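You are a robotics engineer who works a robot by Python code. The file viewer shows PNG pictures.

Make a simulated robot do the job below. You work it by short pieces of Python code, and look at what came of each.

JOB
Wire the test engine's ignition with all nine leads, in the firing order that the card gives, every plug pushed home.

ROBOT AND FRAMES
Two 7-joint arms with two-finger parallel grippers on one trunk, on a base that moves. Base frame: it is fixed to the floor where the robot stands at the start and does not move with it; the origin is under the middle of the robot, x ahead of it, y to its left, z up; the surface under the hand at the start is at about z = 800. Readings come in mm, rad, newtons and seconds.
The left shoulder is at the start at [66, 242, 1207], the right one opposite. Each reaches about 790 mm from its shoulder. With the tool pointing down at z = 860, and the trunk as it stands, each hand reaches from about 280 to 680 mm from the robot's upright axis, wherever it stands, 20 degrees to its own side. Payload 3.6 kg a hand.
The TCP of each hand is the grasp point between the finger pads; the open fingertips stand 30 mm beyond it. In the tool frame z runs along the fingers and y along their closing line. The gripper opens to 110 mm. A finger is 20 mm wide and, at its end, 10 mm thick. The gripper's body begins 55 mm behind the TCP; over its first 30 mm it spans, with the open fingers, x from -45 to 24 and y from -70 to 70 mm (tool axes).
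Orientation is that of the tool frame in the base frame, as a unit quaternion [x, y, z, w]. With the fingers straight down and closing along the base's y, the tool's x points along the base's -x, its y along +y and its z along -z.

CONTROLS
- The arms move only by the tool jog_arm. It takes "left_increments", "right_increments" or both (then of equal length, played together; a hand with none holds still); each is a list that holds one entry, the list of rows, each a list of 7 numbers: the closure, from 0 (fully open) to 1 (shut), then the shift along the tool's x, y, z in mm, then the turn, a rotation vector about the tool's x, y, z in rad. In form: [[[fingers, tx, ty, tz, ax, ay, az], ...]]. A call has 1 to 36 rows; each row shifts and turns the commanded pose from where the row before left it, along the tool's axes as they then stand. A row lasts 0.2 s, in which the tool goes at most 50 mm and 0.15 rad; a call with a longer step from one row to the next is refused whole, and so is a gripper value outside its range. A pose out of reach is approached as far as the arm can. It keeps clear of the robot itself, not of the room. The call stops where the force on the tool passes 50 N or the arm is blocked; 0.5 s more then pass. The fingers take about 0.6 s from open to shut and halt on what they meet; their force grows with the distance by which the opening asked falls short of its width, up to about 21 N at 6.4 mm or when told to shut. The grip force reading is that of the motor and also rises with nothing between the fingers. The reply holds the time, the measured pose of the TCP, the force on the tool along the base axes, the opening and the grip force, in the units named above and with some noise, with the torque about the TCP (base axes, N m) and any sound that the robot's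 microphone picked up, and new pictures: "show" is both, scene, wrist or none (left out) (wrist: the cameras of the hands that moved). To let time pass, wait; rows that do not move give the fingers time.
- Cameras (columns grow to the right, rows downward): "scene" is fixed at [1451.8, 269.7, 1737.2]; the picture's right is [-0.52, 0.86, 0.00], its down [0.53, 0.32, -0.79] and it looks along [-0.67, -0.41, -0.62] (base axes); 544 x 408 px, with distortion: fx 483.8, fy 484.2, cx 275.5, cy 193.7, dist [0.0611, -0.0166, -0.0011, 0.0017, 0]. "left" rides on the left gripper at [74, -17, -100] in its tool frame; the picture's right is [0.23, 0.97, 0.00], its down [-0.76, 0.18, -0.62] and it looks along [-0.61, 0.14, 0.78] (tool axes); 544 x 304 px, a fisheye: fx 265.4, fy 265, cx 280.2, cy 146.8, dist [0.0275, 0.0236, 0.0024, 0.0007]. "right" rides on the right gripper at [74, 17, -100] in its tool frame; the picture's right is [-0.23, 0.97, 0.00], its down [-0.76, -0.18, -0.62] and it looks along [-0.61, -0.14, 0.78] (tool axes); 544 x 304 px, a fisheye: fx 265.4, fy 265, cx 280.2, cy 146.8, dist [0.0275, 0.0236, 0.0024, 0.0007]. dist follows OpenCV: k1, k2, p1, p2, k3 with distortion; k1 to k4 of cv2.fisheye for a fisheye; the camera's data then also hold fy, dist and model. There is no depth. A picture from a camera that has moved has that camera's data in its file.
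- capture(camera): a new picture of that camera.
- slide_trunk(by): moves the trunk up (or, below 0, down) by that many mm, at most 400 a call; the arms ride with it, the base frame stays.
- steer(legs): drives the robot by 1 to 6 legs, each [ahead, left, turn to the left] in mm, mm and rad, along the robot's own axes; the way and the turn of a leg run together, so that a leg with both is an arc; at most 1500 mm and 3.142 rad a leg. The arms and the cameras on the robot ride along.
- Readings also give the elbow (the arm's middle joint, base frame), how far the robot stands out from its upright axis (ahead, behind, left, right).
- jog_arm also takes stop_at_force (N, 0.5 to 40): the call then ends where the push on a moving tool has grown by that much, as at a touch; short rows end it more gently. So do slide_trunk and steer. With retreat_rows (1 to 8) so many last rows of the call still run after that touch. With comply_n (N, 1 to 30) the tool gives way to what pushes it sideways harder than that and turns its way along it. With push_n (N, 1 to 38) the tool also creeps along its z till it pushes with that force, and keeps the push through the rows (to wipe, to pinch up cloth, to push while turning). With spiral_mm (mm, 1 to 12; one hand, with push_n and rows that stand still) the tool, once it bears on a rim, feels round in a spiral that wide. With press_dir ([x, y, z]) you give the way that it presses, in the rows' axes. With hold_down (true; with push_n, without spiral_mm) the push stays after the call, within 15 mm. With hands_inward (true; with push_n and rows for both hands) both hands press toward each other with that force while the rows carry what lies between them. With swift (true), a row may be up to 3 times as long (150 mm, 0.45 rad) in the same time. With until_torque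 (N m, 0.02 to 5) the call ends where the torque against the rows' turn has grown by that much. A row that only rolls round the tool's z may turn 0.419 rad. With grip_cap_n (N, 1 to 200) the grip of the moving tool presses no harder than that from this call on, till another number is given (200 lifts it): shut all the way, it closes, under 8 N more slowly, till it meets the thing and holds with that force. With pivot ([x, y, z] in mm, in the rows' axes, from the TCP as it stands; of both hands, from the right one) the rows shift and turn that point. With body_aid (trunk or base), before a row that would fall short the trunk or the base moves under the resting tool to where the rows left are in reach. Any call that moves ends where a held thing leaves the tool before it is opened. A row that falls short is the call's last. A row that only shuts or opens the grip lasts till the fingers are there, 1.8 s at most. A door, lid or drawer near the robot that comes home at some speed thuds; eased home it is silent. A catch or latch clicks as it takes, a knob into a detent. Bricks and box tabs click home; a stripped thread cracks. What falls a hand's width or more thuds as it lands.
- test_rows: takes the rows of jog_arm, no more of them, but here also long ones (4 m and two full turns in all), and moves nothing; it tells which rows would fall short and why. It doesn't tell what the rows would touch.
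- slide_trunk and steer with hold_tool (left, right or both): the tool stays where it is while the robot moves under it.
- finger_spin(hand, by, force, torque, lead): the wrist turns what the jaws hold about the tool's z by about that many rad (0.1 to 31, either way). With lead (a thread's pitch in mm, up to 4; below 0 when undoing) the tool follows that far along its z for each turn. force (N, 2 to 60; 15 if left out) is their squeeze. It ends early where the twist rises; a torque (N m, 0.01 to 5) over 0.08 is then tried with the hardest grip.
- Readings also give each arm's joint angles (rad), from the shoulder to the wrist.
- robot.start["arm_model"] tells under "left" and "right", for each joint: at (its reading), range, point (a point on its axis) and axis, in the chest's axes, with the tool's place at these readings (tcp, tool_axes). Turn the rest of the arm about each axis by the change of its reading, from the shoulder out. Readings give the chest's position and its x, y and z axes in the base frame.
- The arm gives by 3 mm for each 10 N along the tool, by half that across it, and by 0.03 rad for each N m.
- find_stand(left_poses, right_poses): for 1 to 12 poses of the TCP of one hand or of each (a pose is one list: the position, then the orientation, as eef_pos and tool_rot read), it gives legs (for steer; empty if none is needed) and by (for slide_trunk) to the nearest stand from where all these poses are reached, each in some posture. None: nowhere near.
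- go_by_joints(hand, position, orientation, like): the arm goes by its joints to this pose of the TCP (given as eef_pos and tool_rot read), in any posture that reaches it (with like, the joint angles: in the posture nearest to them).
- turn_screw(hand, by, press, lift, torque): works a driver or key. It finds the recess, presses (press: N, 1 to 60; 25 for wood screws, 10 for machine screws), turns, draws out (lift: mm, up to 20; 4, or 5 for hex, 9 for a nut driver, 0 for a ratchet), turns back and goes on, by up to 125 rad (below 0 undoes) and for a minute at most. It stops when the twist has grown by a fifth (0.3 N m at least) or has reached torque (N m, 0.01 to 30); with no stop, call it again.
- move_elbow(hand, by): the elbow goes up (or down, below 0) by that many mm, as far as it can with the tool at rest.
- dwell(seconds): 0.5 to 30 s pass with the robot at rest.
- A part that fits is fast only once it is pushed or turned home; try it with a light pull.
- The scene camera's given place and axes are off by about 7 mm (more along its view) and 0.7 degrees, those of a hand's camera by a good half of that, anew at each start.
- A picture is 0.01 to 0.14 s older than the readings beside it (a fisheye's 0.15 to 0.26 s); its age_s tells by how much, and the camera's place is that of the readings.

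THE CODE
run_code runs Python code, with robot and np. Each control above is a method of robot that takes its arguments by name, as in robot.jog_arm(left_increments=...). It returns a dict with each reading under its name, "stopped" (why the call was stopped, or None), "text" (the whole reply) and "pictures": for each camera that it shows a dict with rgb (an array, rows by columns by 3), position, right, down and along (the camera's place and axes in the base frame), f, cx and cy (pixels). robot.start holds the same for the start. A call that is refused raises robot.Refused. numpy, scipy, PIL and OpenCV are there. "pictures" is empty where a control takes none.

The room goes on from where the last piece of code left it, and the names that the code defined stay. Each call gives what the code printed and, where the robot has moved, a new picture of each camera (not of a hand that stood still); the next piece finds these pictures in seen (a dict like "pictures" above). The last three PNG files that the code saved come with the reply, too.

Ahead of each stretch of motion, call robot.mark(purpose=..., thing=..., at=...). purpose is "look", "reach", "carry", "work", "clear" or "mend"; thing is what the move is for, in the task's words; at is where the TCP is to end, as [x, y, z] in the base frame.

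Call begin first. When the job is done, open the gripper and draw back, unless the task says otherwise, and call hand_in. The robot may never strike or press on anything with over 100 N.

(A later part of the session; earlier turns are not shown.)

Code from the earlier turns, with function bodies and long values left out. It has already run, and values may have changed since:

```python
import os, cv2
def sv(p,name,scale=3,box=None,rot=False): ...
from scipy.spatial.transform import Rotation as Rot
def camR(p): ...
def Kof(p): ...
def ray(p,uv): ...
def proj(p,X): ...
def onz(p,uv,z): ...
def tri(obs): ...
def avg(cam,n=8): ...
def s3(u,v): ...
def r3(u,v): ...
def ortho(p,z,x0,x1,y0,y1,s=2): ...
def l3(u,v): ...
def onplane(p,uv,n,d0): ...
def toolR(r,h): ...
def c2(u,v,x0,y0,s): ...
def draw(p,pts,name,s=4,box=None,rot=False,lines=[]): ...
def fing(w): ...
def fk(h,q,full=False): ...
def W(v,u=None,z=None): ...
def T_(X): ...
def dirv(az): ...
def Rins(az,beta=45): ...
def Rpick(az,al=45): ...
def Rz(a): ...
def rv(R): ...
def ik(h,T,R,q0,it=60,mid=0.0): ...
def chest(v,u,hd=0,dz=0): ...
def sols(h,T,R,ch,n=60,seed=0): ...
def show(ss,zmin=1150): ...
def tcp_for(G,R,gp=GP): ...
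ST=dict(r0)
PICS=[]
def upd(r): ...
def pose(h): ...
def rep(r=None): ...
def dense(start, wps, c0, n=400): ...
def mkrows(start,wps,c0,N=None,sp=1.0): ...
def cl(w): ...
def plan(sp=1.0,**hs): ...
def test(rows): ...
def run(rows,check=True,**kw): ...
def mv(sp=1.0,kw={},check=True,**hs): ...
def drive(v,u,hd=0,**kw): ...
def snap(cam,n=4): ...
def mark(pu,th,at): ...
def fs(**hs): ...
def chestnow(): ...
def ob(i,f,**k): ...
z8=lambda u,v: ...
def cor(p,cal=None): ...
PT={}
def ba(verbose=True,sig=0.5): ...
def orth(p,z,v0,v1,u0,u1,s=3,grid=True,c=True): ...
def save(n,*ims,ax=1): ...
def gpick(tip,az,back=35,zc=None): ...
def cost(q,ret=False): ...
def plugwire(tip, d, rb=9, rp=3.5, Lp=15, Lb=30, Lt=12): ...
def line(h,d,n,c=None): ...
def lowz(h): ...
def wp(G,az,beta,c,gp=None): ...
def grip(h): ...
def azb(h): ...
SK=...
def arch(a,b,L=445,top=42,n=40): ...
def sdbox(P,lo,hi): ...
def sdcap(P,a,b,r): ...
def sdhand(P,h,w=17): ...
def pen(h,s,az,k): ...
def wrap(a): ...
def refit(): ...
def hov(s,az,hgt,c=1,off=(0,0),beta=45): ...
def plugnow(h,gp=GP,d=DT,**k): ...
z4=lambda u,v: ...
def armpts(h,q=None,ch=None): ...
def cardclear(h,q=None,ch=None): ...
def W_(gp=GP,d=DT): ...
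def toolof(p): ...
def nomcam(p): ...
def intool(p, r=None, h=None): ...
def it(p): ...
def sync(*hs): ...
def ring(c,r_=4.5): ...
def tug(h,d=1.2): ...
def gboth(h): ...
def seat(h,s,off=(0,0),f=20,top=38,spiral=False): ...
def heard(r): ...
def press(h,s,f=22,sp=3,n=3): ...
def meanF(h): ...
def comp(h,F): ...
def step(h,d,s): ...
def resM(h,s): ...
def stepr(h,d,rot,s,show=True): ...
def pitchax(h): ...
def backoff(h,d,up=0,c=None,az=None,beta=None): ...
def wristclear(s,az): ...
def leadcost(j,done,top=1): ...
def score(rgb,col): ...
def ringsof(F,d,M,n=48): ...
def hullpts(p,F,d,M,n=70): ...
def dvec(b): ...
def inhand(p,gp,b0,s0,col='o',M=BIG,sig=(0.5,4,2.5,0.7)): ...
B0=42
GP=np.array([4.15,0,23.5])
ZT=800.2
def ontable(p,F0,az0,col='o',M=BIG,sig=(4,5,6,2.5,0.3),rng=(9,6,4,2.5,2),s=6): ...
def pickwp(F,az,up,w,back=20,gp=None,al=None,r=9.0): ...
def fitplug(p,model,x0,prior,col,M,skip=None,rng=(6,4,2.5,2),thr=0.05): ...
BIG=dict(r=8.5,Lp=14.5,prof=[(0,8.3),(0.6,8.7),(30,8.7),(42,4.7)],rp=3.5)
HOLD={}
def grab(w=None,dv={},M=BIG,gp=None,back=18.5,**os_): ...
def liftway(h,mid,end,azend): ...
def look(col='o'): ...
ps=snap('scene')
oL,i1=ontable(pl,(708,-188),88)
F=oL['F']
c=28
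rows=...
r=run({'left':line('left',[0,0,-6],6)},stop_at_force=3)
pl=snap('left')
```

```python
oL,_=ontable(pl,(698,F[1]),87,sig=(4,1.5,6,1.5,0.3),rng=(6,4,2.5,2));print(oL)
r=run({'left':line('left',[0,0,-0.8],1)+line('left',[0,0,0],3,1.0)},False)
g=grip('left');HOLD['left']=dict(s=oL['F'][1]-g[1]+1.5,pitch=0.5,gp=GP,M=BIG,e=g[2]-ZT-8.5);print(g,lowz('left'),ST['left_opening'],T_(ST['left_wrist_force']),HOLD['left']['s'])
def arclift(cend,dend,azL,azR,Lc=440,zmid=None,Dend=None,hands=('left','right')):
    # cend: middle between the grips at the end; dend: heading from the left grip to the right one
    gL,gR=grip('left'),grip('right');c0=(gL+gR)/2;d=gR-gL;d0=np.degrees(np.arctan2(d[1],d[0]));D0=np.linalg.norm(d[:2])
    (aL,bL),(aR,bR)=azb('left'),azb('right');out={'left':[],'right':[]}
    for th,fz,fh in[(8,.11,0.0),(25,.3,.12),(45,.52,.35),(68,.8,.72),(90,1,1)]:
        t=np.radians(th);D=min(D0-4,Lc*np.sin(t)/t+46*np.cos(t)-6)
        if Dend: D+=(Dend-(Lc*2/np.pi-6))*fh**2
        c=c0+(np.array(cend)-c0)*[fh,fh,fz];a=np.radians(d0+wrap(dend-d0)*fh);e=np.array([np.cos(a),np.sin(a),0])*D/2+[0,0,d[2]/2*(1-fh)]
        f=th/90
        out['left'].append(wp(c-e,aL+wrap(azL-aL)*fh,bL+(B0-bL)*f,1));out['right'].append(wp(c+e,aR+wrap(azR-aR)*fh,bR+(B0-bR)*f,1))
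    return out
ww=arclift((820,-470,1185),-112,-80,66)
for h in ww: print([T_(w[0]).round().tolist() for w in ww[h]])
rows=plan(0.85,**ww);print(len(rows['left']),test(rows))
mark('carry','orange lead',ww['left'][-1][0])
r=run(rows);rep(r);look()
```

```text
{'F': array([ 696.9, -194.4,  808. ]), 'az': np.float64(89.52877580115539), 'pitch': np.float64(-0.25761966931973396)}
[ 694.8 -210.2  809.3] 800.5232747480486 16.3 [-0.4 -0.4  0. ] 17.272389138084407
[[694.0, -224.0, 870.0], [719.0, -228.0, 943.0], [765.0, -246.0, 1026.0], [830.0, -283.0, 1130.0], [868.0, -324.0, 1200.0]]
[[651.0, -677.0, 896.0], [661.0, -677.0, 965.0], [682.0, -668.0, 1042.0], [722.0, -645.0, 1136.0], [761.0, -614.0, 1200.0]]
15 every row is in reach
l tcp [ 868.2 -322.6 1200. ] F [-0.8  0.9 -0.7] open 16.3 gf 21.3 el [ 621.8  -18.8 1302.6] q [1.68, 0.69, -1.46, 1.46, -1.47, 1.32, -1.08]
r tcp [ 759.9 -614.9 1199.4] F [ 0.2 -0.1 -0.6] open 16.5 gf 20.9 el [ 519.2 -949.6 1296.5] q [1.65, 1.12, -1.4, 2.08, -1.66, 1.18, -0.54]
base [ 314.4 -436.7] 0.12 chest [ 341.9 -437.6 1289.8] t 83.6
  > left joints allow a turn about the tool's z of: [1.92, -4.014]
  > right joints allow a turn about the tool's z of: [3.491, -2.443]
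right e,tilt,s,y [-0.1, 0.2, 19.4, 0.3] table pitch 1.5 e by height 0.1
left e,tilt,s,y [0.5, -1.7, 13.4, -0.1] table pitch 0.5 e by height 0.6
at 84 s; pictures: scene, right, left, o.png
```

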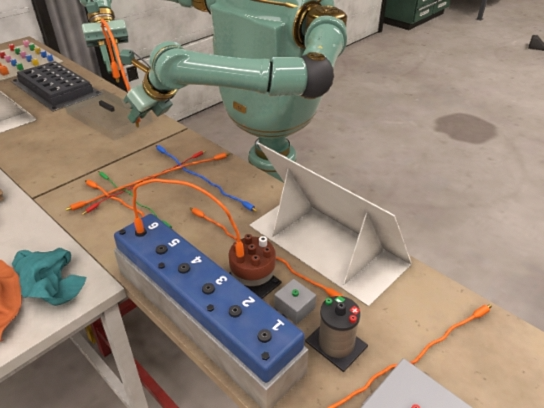

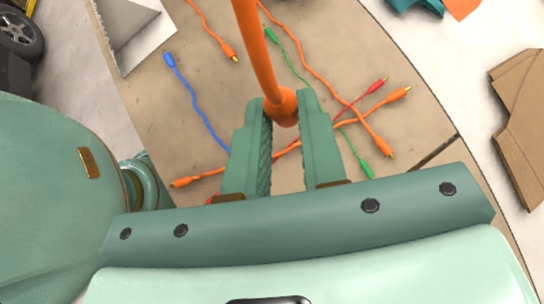

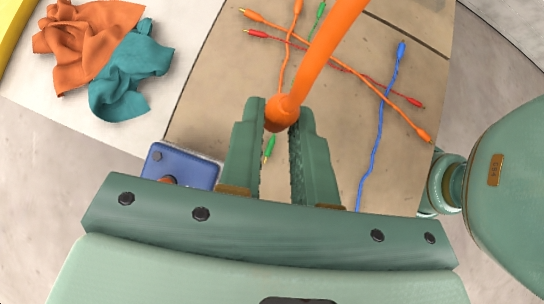

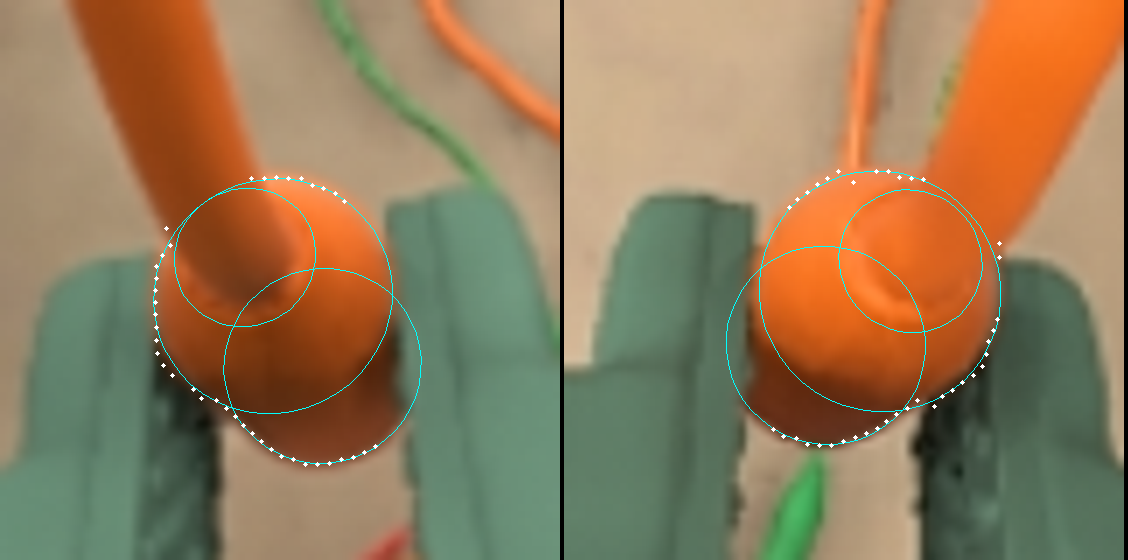

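```python
for i,h,s,s0 in((13,'left','T4',19),(14,'right','C6',16)):
    o=inhand(PICS[i],np.array([4,0,24.]),45,s0,sig=(1.5,4,1.5,0.7),M=BIG)[0]
    p=[q for q in PICS[:43] if q['cam']==h and 59.5<q['st']['clock']<61][-1];t,R=toolof(p)
    t2=np.array(p['st'][h+'_eef_pos']);R2=Rot.from_quat(p['st'][h+'_tool_rot']).as_matrix()
    print(h,np.round(o['x'],1),'cam',T_(t+R@o['F'])-SK[s],'reading',T_(t2+R2@o['F'])-SK[s])
def Rplug(h,az,db=-1.0): return Rins(az,HOLD[h]['fit']['beta']+db)
def tiptool(h):
    H=HOLD[h];o=H['fit'];d0=dvec(B0);return o['F']+o['d']*(H['M']['Lp']+H['s']-o['x'][2])
def over(h,s,az,hgt,off=(0,0),db=-1.0):
    R=Rplug(h,az,db);return (W(SK[s]+[off[0],off[1],hgt])-R@tiptool(h),R,1)
mark('carry','orange lead',over('left','C4',-70,40)[0])
r=drive(345,-140,0);rep(r)
rows=plan(0.9,left=[over('left','C4',-72,170,(-5,10)),over('left','C4',-70,40)],right=[over('right','T6',60,170,(5,-90)),over('right','T6',57,40)]);print(len(rows['left']),test(rows))
```

```text
left [ 0.4  0.  18.5  0. ] cam [-0.3  1.4  3.7] reading [2.6 0.1 4.1]
right [ 0.5 -4.7 15.5 -0.1] cam [ 0.6 -1.4  2.1] reading [ 1.5 -1.4  1.4]
STOPPED: stopped in leg 1: the robot was blocked (the scanner: something stands in the base's way); the commanded pose is now the measured one
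l tcp [ 895.   -73.2 1199.8] F [-0.5 -0.2 -0.1] open 16.3 gf 20.6 el [ 646.   228.7 1300.6] q [1.68, 0.69, -1.46, 1.45, -1.47, 1.32, -1.08]
r tcp [ 784.8 -362.4 1200. ] F [-0.1 -0.3 -1.2] open 16.5 gf 21.5 el [ 547.6 -698.5 1298.4] q [1.65, 1.12, -1.4, 2.09, -1.66, 1.17, -0.54]
base [ 339.9 -183.3] 0.12 chest [ 367.  -187.4 1289.9] t 90.0
  > the trunk leant on something, up to 8 N
  > stops so far: 1
  > stopped in leg 1: the robot was blocked (the scanner: something stands in the base's way); the commanded pose is now the measured one
11 every row is in reach
at 90 s; pictures: scene, right, left
```

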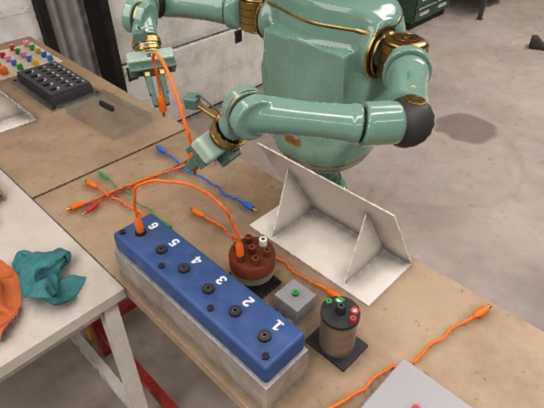

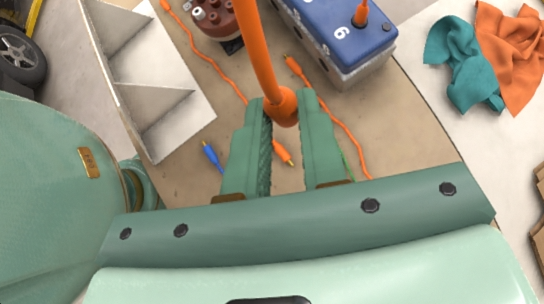

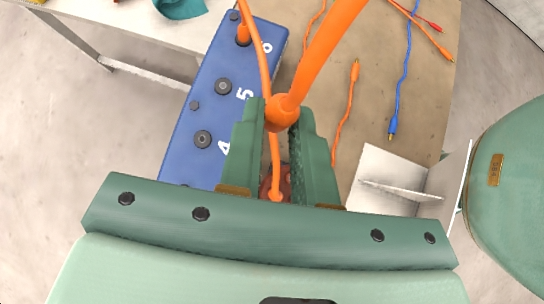

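```python
mark('mend','orange lead',pose('left')[0]-W(16,0,0))
r=drive(324,-183,0);rep(r)
mark('carry','orange lead',over('left','C4',-68,40)[0])
rows=plan(0.9,left=[over('left','C4',-72,175,(-8,5)),over('left','C4',-68,40)],right=[over('right','T6',60,170,(5,-110)),over('right','T6',57,40)]);print(len(rows['left']),test(rows))
r=run(rows);rep(r);print(cardclear('left'),cardclear('right'))
pl=snap('left');pr=snap('right');ps=snap('scene');print(pl['id'],pr['id'])
def rings(keys=None): return [ring(SK[k],4.4 if k[0] in'TC' or k=='coilc' else 3) for k in(keys or SK)]
draw(cor(pl),[],'l.png',4,(80,0,480,230),lines=rings());draw(cor(pr),[],'r.png',4,(80,0,480,230),lines=rings())
draw(cor(ps),[PT[k] for k in('cardtr','cardbr')],'s.png',4,(90,60,440,380))
```

```text
l tcp [ 876.5  -74.3 1200.7] F [-0.9  0.5 -0.4] open 16.3 gf 21.1 el [ 631.3  229.6 1306.4] q [1.68, 0.69, -1.46, 1.45, -1.47, 1.32, -1.08]
r tcp [ 767.1 -364.4 1199.9] F [-0.2  0.3 -0.9] open 16.5 gf 20.8 el [ 531.1 -697.8 1294.1] q [1.65, 1.12, -1.4, 2.09, -1.66, 1.17, -0.53]
base [ 322.6 -184.4] -0.16 chest [ 349.7 -187.1 1290.5] t 91.2
  > stops so far: 1
11 every row is in reach
l tcp [ 965.3  -52.7 1031.3] F [ 0.6 -0.8 -0.2] open 16.3 gf 20.9 el [ 656.5  166.2 1223.8] q [1.4, 0.47, -1.49, 0.96, -1.5, 1.1, -1.2]
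r tcp [ 773.9  -78.3 1007.9] F [ 0.6 -0.6 -0.1] open 16.5 gf 21.0 el [ 665.4 -466.3 1189. ] q [1.32, 0.21, -1.65, 1.71, -2.62, 1.02, 0.43]
base [ 322.7 -184.4] -0.16 chest [ 352.3 -186.4 1291.1] t 93.7
  > left joints allow a turn about the tool's z of: [1.745, -4.189]
  > right joints allow a turn about the tool's z of: [2.967, -4.887]
  > stops so far: 1
109 61
54 55
at 94 s; pictures: scene, right, left, l.png, r.png, s.png
```

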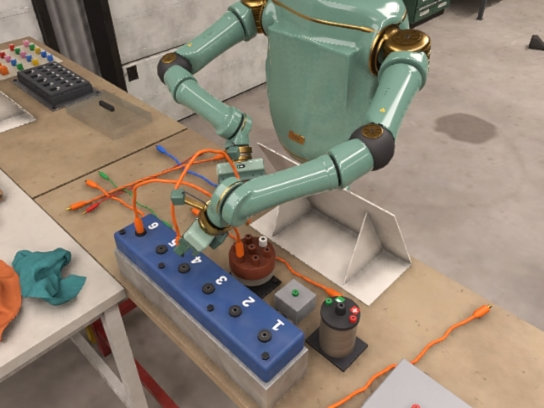

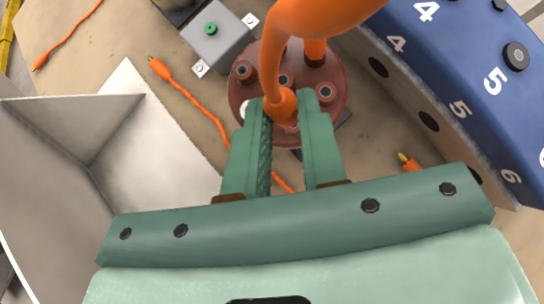

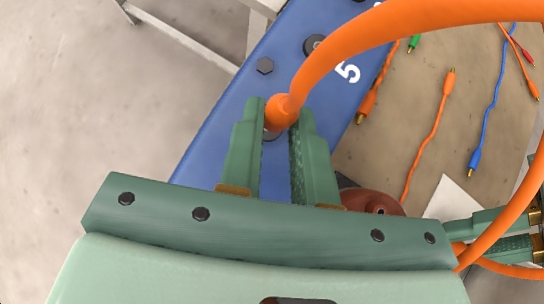

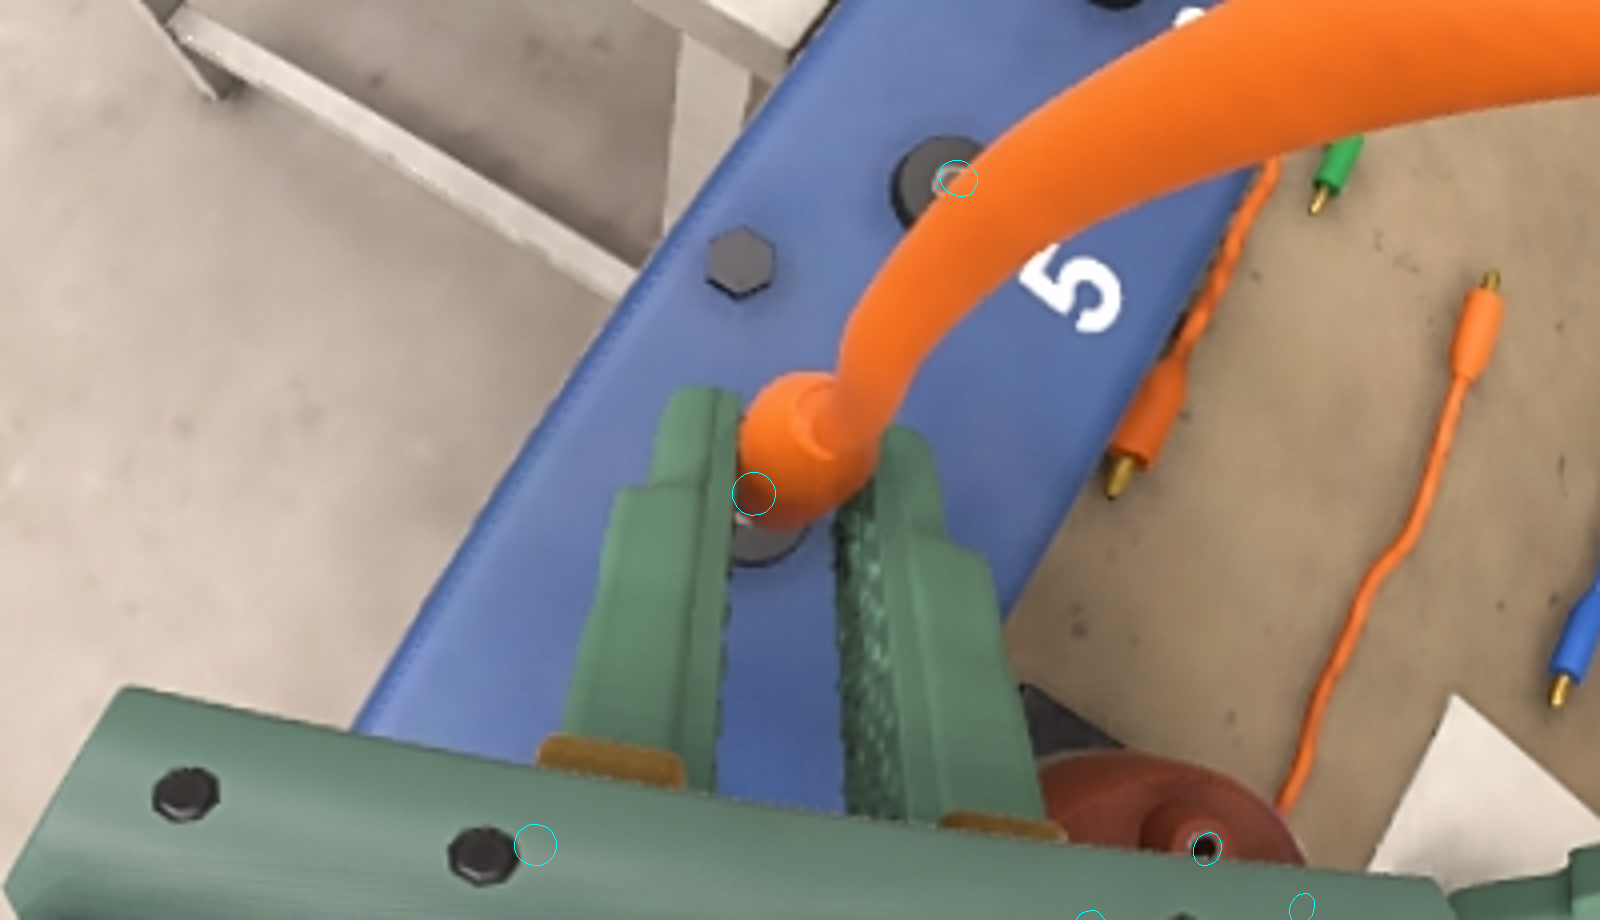

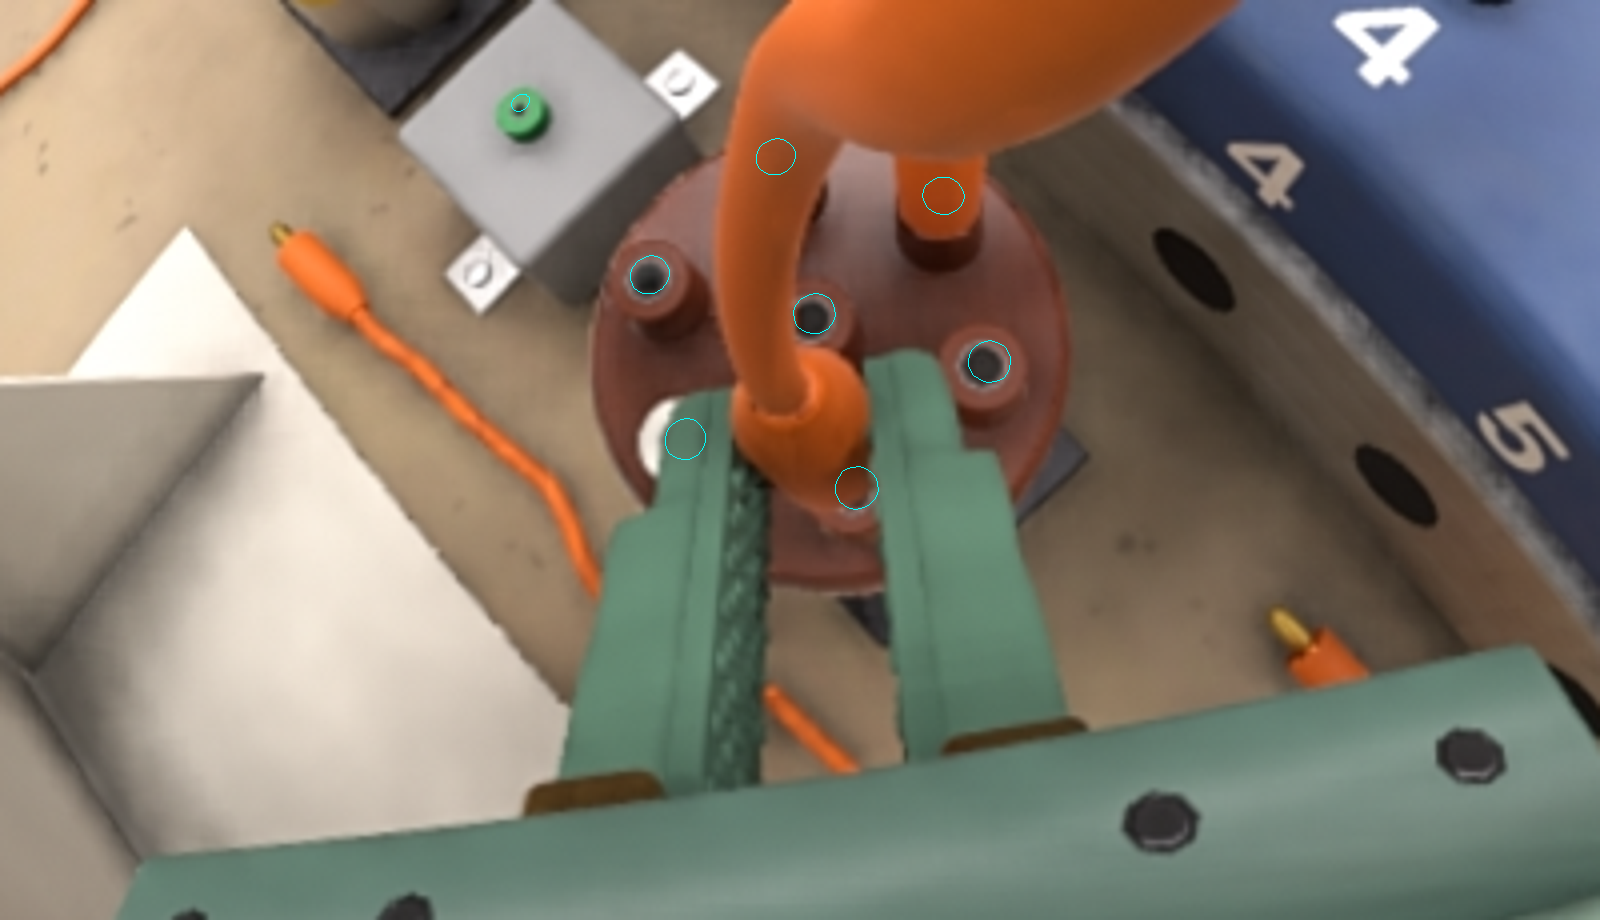

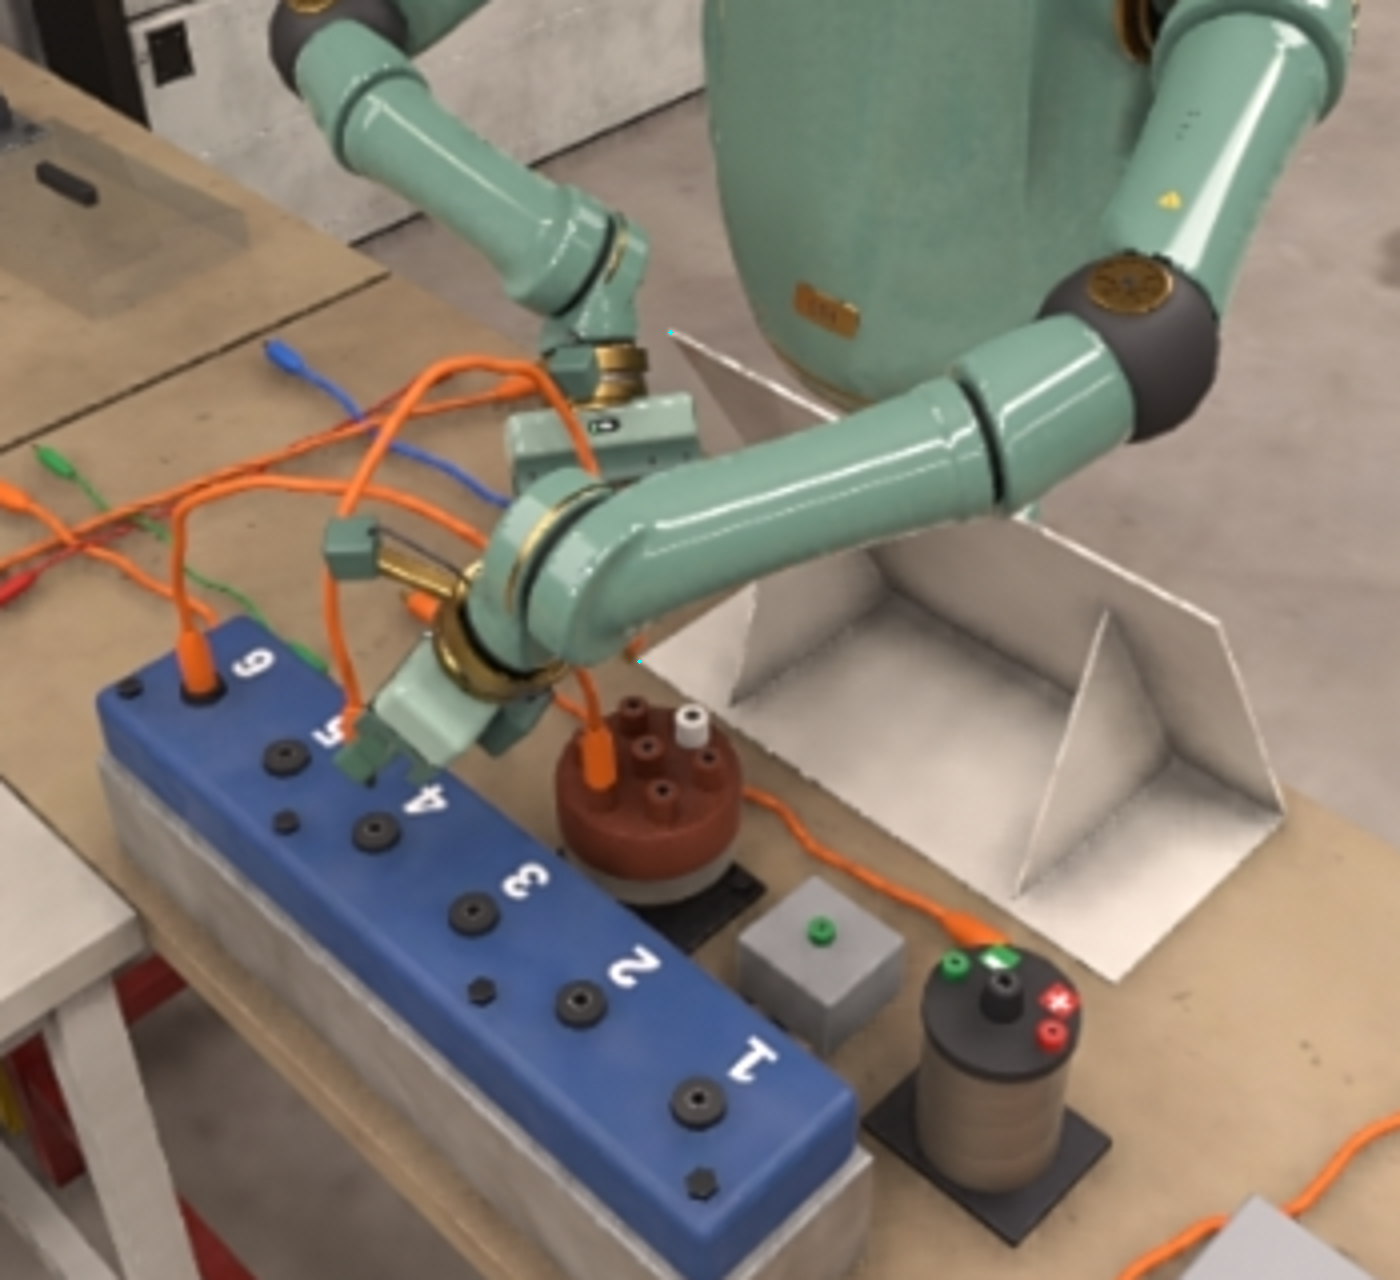

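```python
def look(col='o',keep=True,extra=[]):
    ims=[]
    for h in sorted(HOLD):
        p=snap(h);H=HOLD[h];o,im=inhand(p,H['gp'],B0,H['s']-(3.5 if h=='left' else 1),col,H['M'],sig=(1.5,4,1.5,0.7));ims.append(im)
        if keep: H['fit']=o
        H['fit2']=o
        print(h,'e,tilt,s,y',np.round(o['x'],1).tolist(),'table pitch',round(H['pitch'],1),'e by height',round(H['e'],1))
    save('o.png',*ims)
look(keep=False)
def sockcrop(p,keys,s=10,hw=20):
    q=cor(p);ims=[]
    for k in keys:
        c=proj(q,W(SK[k]));t=np.array([[1/s,0,c[0]-hw],[0,1/s,c[1]-hw]])
        im=cv2.warpAffine(p['rgb'],t,(2*hw*s,2*hw*s),flags=cv2.INTER_CUBIC|cv2.WARP_INVERSE_MAP)
        for r_ in([4.4,13] if k[0]=='C' else [4.4,9.7] if k[0]=='T' or k=='coilc' else[3,6.5]):
            L=(proj(q,ring(SK[k],r_))-c+hw)*s
            for a in L: cv2.circle(im,(int(a[0]),int(a[1])),1,(0,255,255),-1)
        cv2.putText(im,p['cam'][0]+' '+k,(5,15),0,.5,(255,255,0),1);ims.append(im)
    return np.concatenate(ims,1)
save('s.png',sockcrop(pl,['C4','C5','T5']),sockcrop(pr,['T6','TC','T5','T2']),ax=0)
```

```text
left e,tilt,s,y [0.5, -1.4, 13.9, -0.3] table pitch 0.5 e by height 0.6
right e,tilt,s,y [0.2, 0.2, 18.8, 0.3] table pitch 1.5 e by height 0.1
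at 94 s; pictures: o.png, s.png
```

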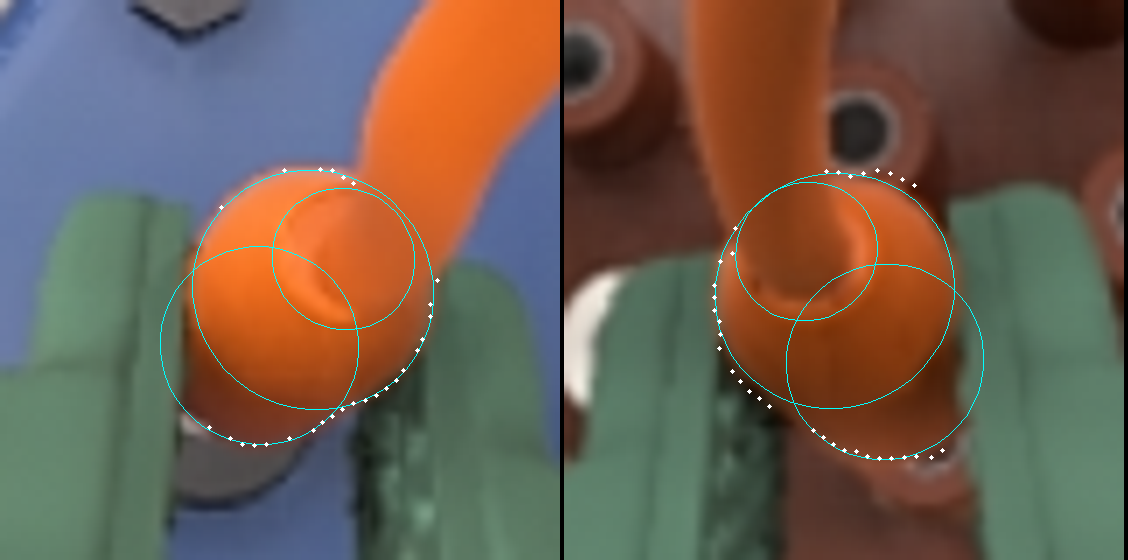

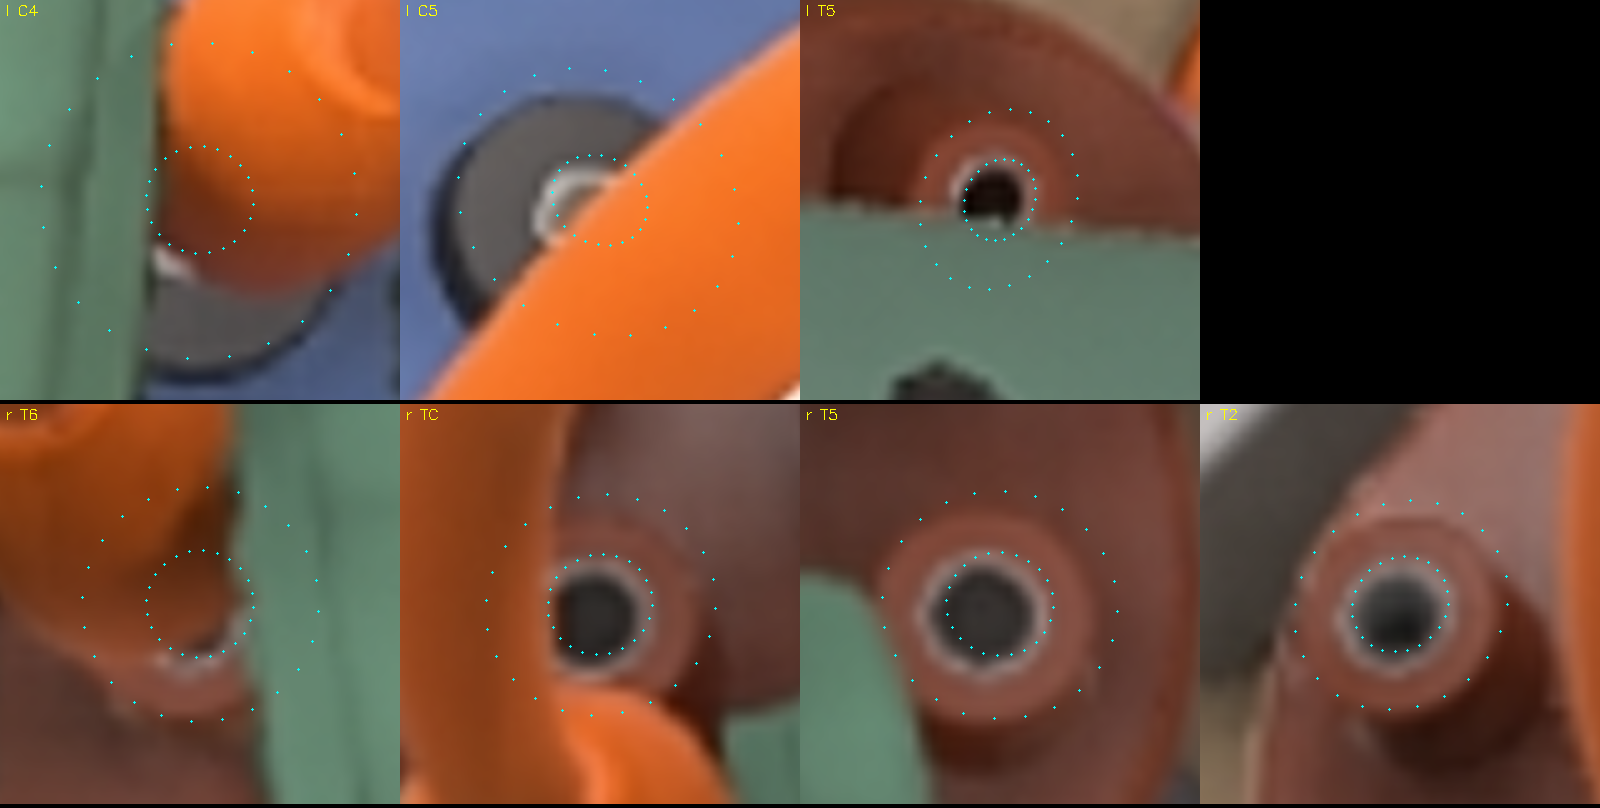

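```python
def tiptool(h):
    H=HOLD[h];o=H['fit'];c=it(PICS[54 if h=='left' else 55])['position'];v=o['F']-c;F=o['F']+v*(H['s']-o['x'][2])/(v@dvec(B0))
    return F+o['d']*H['M']['Lp']
def aim(h,s,p,duv=(0,0)):
    q=cor(p);X=onz(q,proj(q,W(SK[s]))+duv,SK[s][2]);t,R=toolof(p);tip=t+R@tiptool(h);d=T_(X-tip)
    ax=T_(R@HOLD[h]['fit']['d']);print(h,s,'seen off',T_(X)-SK[s],'aim',d,'axis lean deg',np.degrees(ax[:2]));return d
def gz(h,s): t,R=pose(h);return T_(t+R@HOLD[h]['gp'])[2]-SK[s][2]-HOLD[h]['s']
def state(h,s,r): print(h,s,'proud',round(gz(h,s),1),'G off',(grip(h)-SK[s])[:2],'F',meanF(h),'resM',np.round(resM(h,s),2).tolist(),[x for x in heard(r) if 'so far' not in x])
def plug(h,s,d,f=18):
    mark('work','plug',pose(h)[0]+W(d)-[0,0,HOLD[h]['M']['Lp']])
    dz=-d[2]-3.5;n=max(1,int(dz/14+.99))
    r=run({h:line(h,W(d[0],d[1],-dz*.82),n)+line(h,[0,0,-dz*.18],1)},False)
    r=run({h:line(h,[0,0,-32],16)},False,stop_at_force=f);state(h,s,r);return r
dR=aim('right','T6',pr,(-1.3,1.0));dL=aim('left','C4',pl,(-0.9,1.9))
r=plug('right','T6',dR);print(cardclear('right'))
```

```text
right T6 seen off [-1.3  0.2  0. ] aim [ -0.9   1.5 -39. ] axis lean deg [-0.7 -1.1]
left C4 seen off [-0.2  1.7  0. ] aim [ -0.1  -0.6 -37. ] axis lean deg [-0.6  0.8]
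right T6 proud 4.9 G off [ 0.5 -0.1] F [ 0.1 -4.5  1.7] resM [0.15, -0.06, 0.04] ['heard: snap', "stopped in row 13 (right hand): the force on the tool changed by as much as was asked; the commanded pose now lies on the row's line, as far along as the tool got"]
36
at 98 s; pictures: scene, right
```

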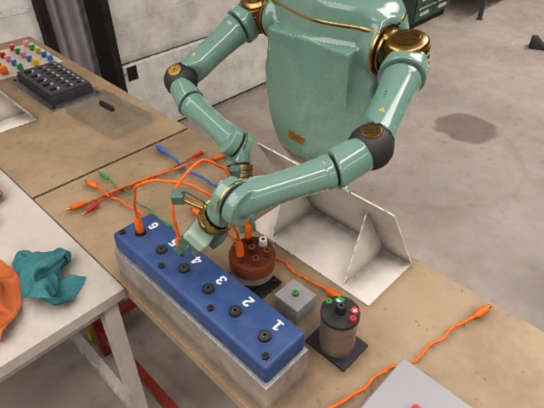

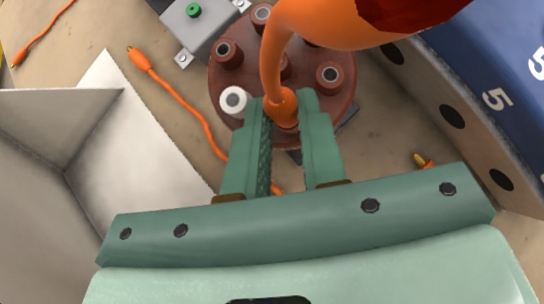

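```python
pr2=snap('right');ps=snap('scene',12);pl2=snap('left')
def seatring(k,M=BIG): return [ring(SK[k],M['r']),ring(SK[k]+[0,0,M['prof'][-1][0]],M['prof'][-1][1])]
def crop(p,X,hw,s,lines=[]):
    q=cor(p);c=proj(q,W(X));b=(int(c[0])-hw,int(c[1])-hw,int(c[0])+hw,int(c[1])+hw);return draw(q,[],None,s,b,False,lines)
save('s.png',crop(ps,SK['T6']+[0,0,15],22,18,seatring('T6')+seatring('T4')),crop(pr2,SK['T6'],40,10,seatring('T6')))
print(grip('right')-SK['T6'],T_(toolof(pr2)[0]+toolof(pr2)[1]@GP)-SK['T6'],azb('right'),HOLD['right']['s']);look(keep=False)
```

```text
[ 0.5 -0.1 25.3] [ 0.7  1.  23.7] (np.float64(56.93564110929613), np.float64(41.51257195548613)) 20.40517444052511
left e,tilt,s,y [0.6, -1.4, 13.8, -0.3] table pitch 0.5 e by height 0.6
right e,tilt,s,y [-2.0, 6.2, 18.7, 0.1] table pitch 1.5 e by height 0.1
at 98 s; pictures: s.png, o.png
```

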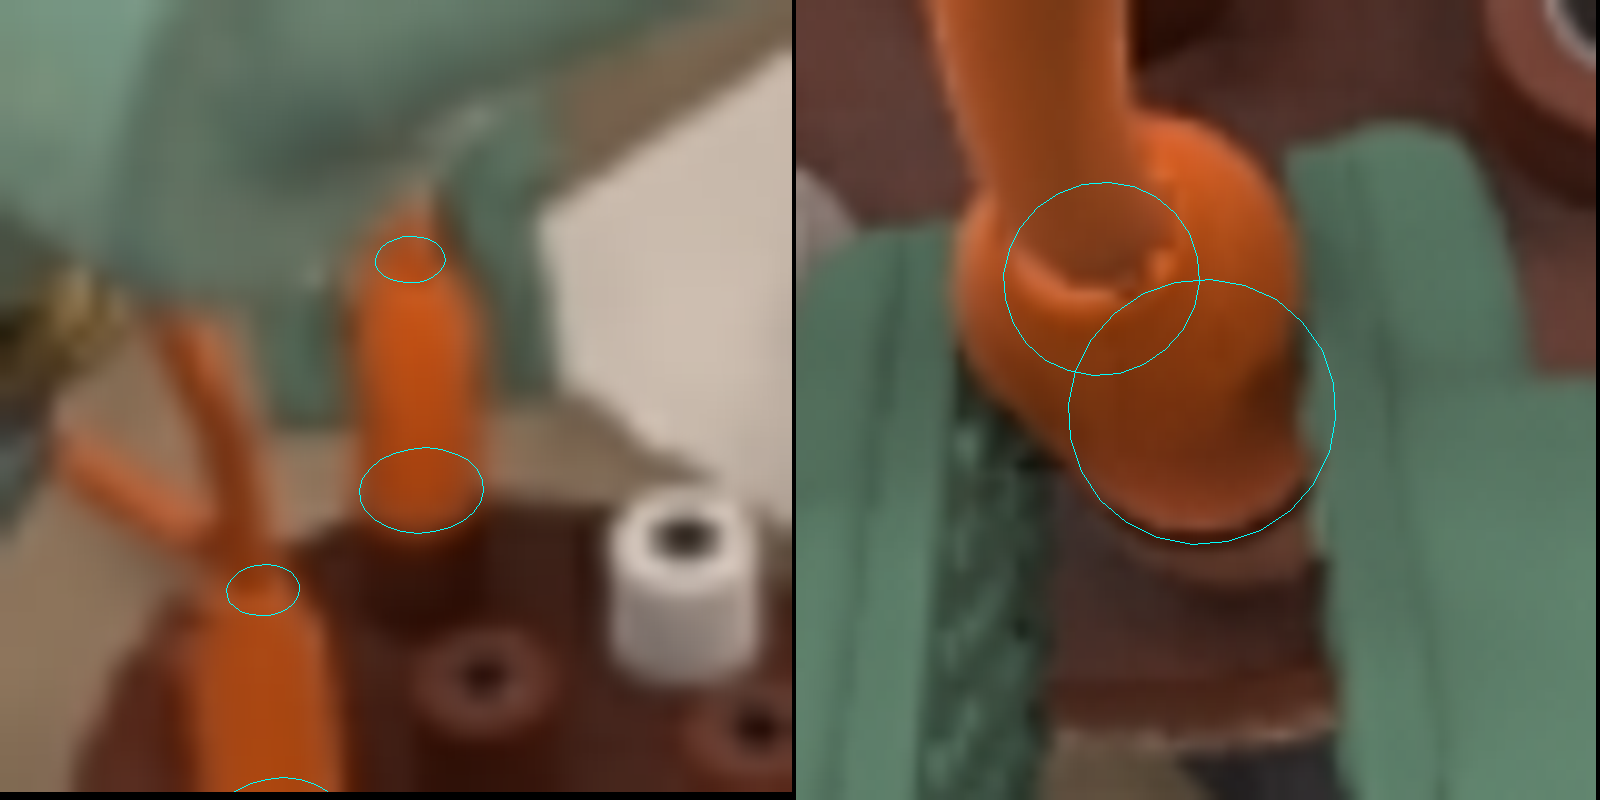

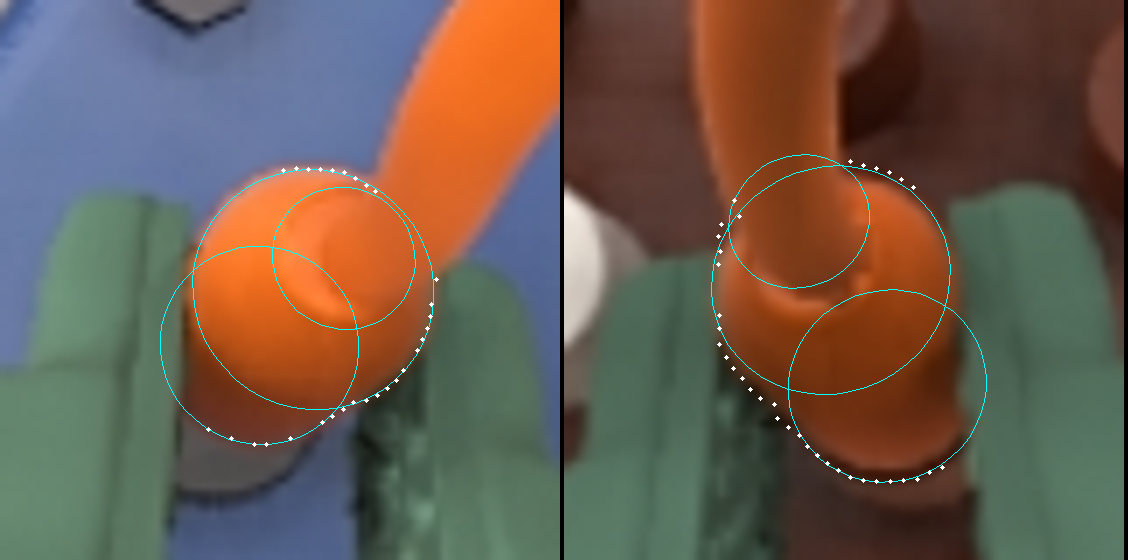

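```python
def relax(h,s,fz,kz=2.2):
    F=meanF(h);M=resM(h,s);rot=np.r_[np.clip(M[:2]*0.22*(np.linalg.norm(M[:2])>0.05),-.045,.045),0]
    d=np.r_[F[:2]/3.0,(F[2]-fz)/kz];r=stepr(h,d,rot,s,False);state(h,s,r);return r
def tug(h,s,fz=-5,kz=2.2):
    z0=gz(h,s);r=relax(h,s,fz,kz)
    for i in range(2):
        if meanF(h)[2]>-3 and gz(h,s)-z0<2.5: r=relax(h,s,fz,kz)
    return r
r=relax('right','T6',15);r=tug('right','T6')
pl=snap('left');save('s.png',sockcrop(pl,['C4','C5','T5']))
```

```text
right T6 proud 3.6 G off [0.8 1.1] F [ 1.  -1.8 13. ] resM [-0.05, -0.02, -0.01] []
right T6 proud 2.8 G off [1.2 0.3] F [ 0.8  1.8 -3.6] resM [0.02, -0.04, -0.01] []
at 100 s; pictures: scene, s.png
```

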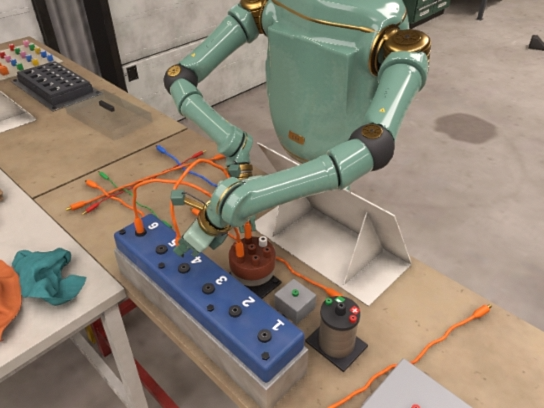

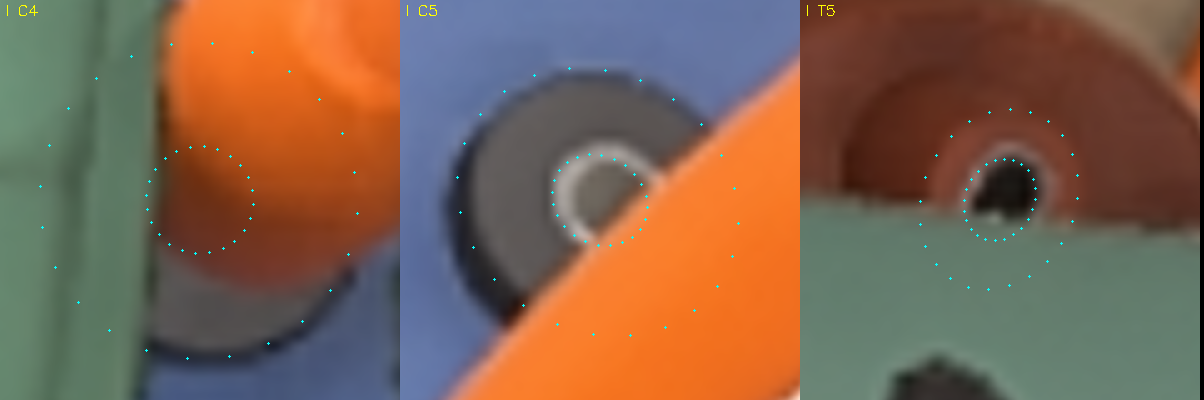

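```python
dL=aim('left','C4',pl,(0.9,-0.3))
r=plug('left','C4',dL);print(cardclear('left'))
```

```text
left C4 seen off [-0.5 -0.6  0. ] aim [ -0.6  -2.5 -36.8] axis lean deg [-0.5  0.8]
left C4 proud 2.2 G off [ 1.9 -0.5] F [-0.8 -0.2  1.7] resM [-0.1, -0.08, -0.01] ['heard: snap', "stopped in row 15 (left hand): the force on the tool changed by as much as was asked; the commanded pose now lies on the row's line, as far along as the tool got"]
79
at 104 s; pictures: scene, left
```

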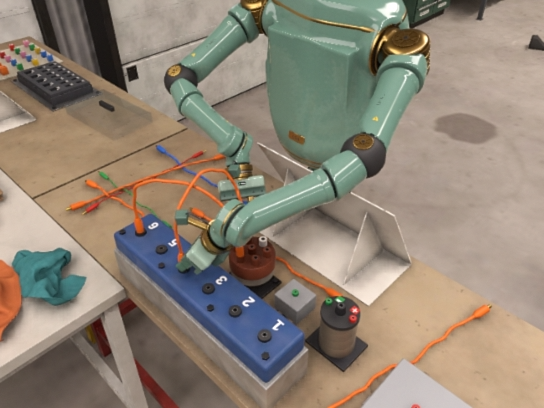

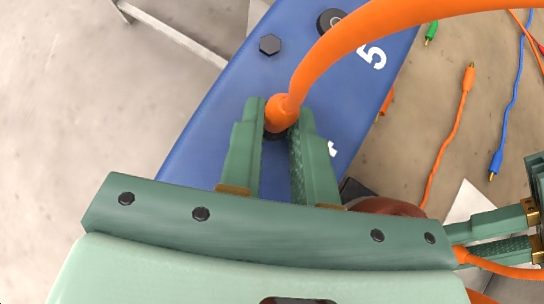

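```python
r=tug('left','C4')
print(T_(PT['O4R']));oR,i1=ontable(PICS[54],(740,-352),-88,sig=(6,8,6,1,0.3),rng=(5,4,2.5,2));print(oR);save('o.png',i1)
p_,R_,_=pickwp(oR['F'],oR['az'],0,30)
ss=[s for s in sols('right',p_,R_,chestnow(),120) if s[0][5]>0 and s[0][2]<0 and s[0][0]>0];ss.sort(key=lambda s:s[1][2])
for q,el,m in ss[::2]: print('   ',np.round(q,2).tolist(),el,round(m,2),cardclear('right',q))
wl=[backoff('left',45,c=cl(28)),backoff('left',80,70,beta=36,c=cl(28)),wp((800,40,1215),-75,12,cl(30))]
wr=[backoff('right',45,c=cl(28)),wp((745,-150,1020),65,28,cl(30)),wp((735,-300,990),82,-12,cl(30)),pickwp(oR['F'],oR['az'],40,30)]
rows=plan(left=wl,right=wr);print(len(rows['left']),test(rows))
```

```text
left C4 proud 1.3 G off [1.3 0.3] F [ 2.9 -0.6 -4.2] resM [0.01, -0.0, -0.03] []
[ 742.8 -365.   807.7]
{'F': array([ 743.8, -344.6,  808.7]), 'az': np.float64(-84.82518759008462), 'pitch': np.float64(-0.11003010695901126)}
    [0.45, -0.24, -0.62, 1.0, 1.55, 2.4, -1.99] [ 503.5 -339.4 1021.6] 0.16 23
    [0.37, -0.4, -0.29, 1.0, 1.34, 2.15, -1.95] [ 479.9 -299.8 1027.2] 0.0 2
    [0.59, -0.11, -0.97, 1.0, 1.83, 2.6, -1.95] [ 536.8 -372.8 1031.4] 0.27 40
    [0.6, -0.1, -1.0, 1.0, 1.86, 2.61, -1.93] [ 540.  -375.1 1032.9] 0.26 41
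    [0.61, -0.09, -1.01, 1.0, 1.87, 2.61, -1.93] [ 541.6 -376.3 1033.7] 0.25 42
    [1.13, -0.07, -2.06, 1.0, -2.86, 2.17, -1.07] [ 633.9 -381.2 1128.5] 0.0 53
    [1.13, -0.07, -2.06, 1.0, -2.86, 2.17, -1.07] [ 633.9 -381.2 1128.5] 0.0 53
    [1.13, -0.07, -2.06, 1.0, -2.86, 2.17, -1.07] [ 633.9 -381.1 1128.5] 0.0 53
    [1.14, -0.08, -2.08, 1.0, -2.83, 2.15, -1.06] [ 635.  -379.9 1130.6] 0.03 52
    [1.22, -0.13, -2.24, 1.0, -2.58, 2.02, -0.94] [ 642.2 -367.3 1148. ] 0.27 49
    [1.32, -0.23, -2.5, 1.0, -2.21, 1.8, -0.8] [ 647.1 -341.4 1173.4] 0.06 41
    [1.32, -0.24, -2.52, 1.0, -2.18, 1.79, -0.8] [ 647.2 -339.8 1174.6] 0.05 41
    [1.33, -0.24, -2.53, 1.0, -2.18, 1.79, -0.79] [ 647.3 -339.1 1175.4] 0.04 40
    [1.34, -0.26, -2.57, 1.0, -2.12, 1.75, -0.78] [ 647.  -334.4 1178.7] 0.0 39
    [1.34, -0.26, -2.57, 1.0, -2.12, 1.75, -0.78] [ 647.  -334.3 1178.7] 0.0 39
15 every row is in reach
at 105 s; pictures: scene, o.png
```

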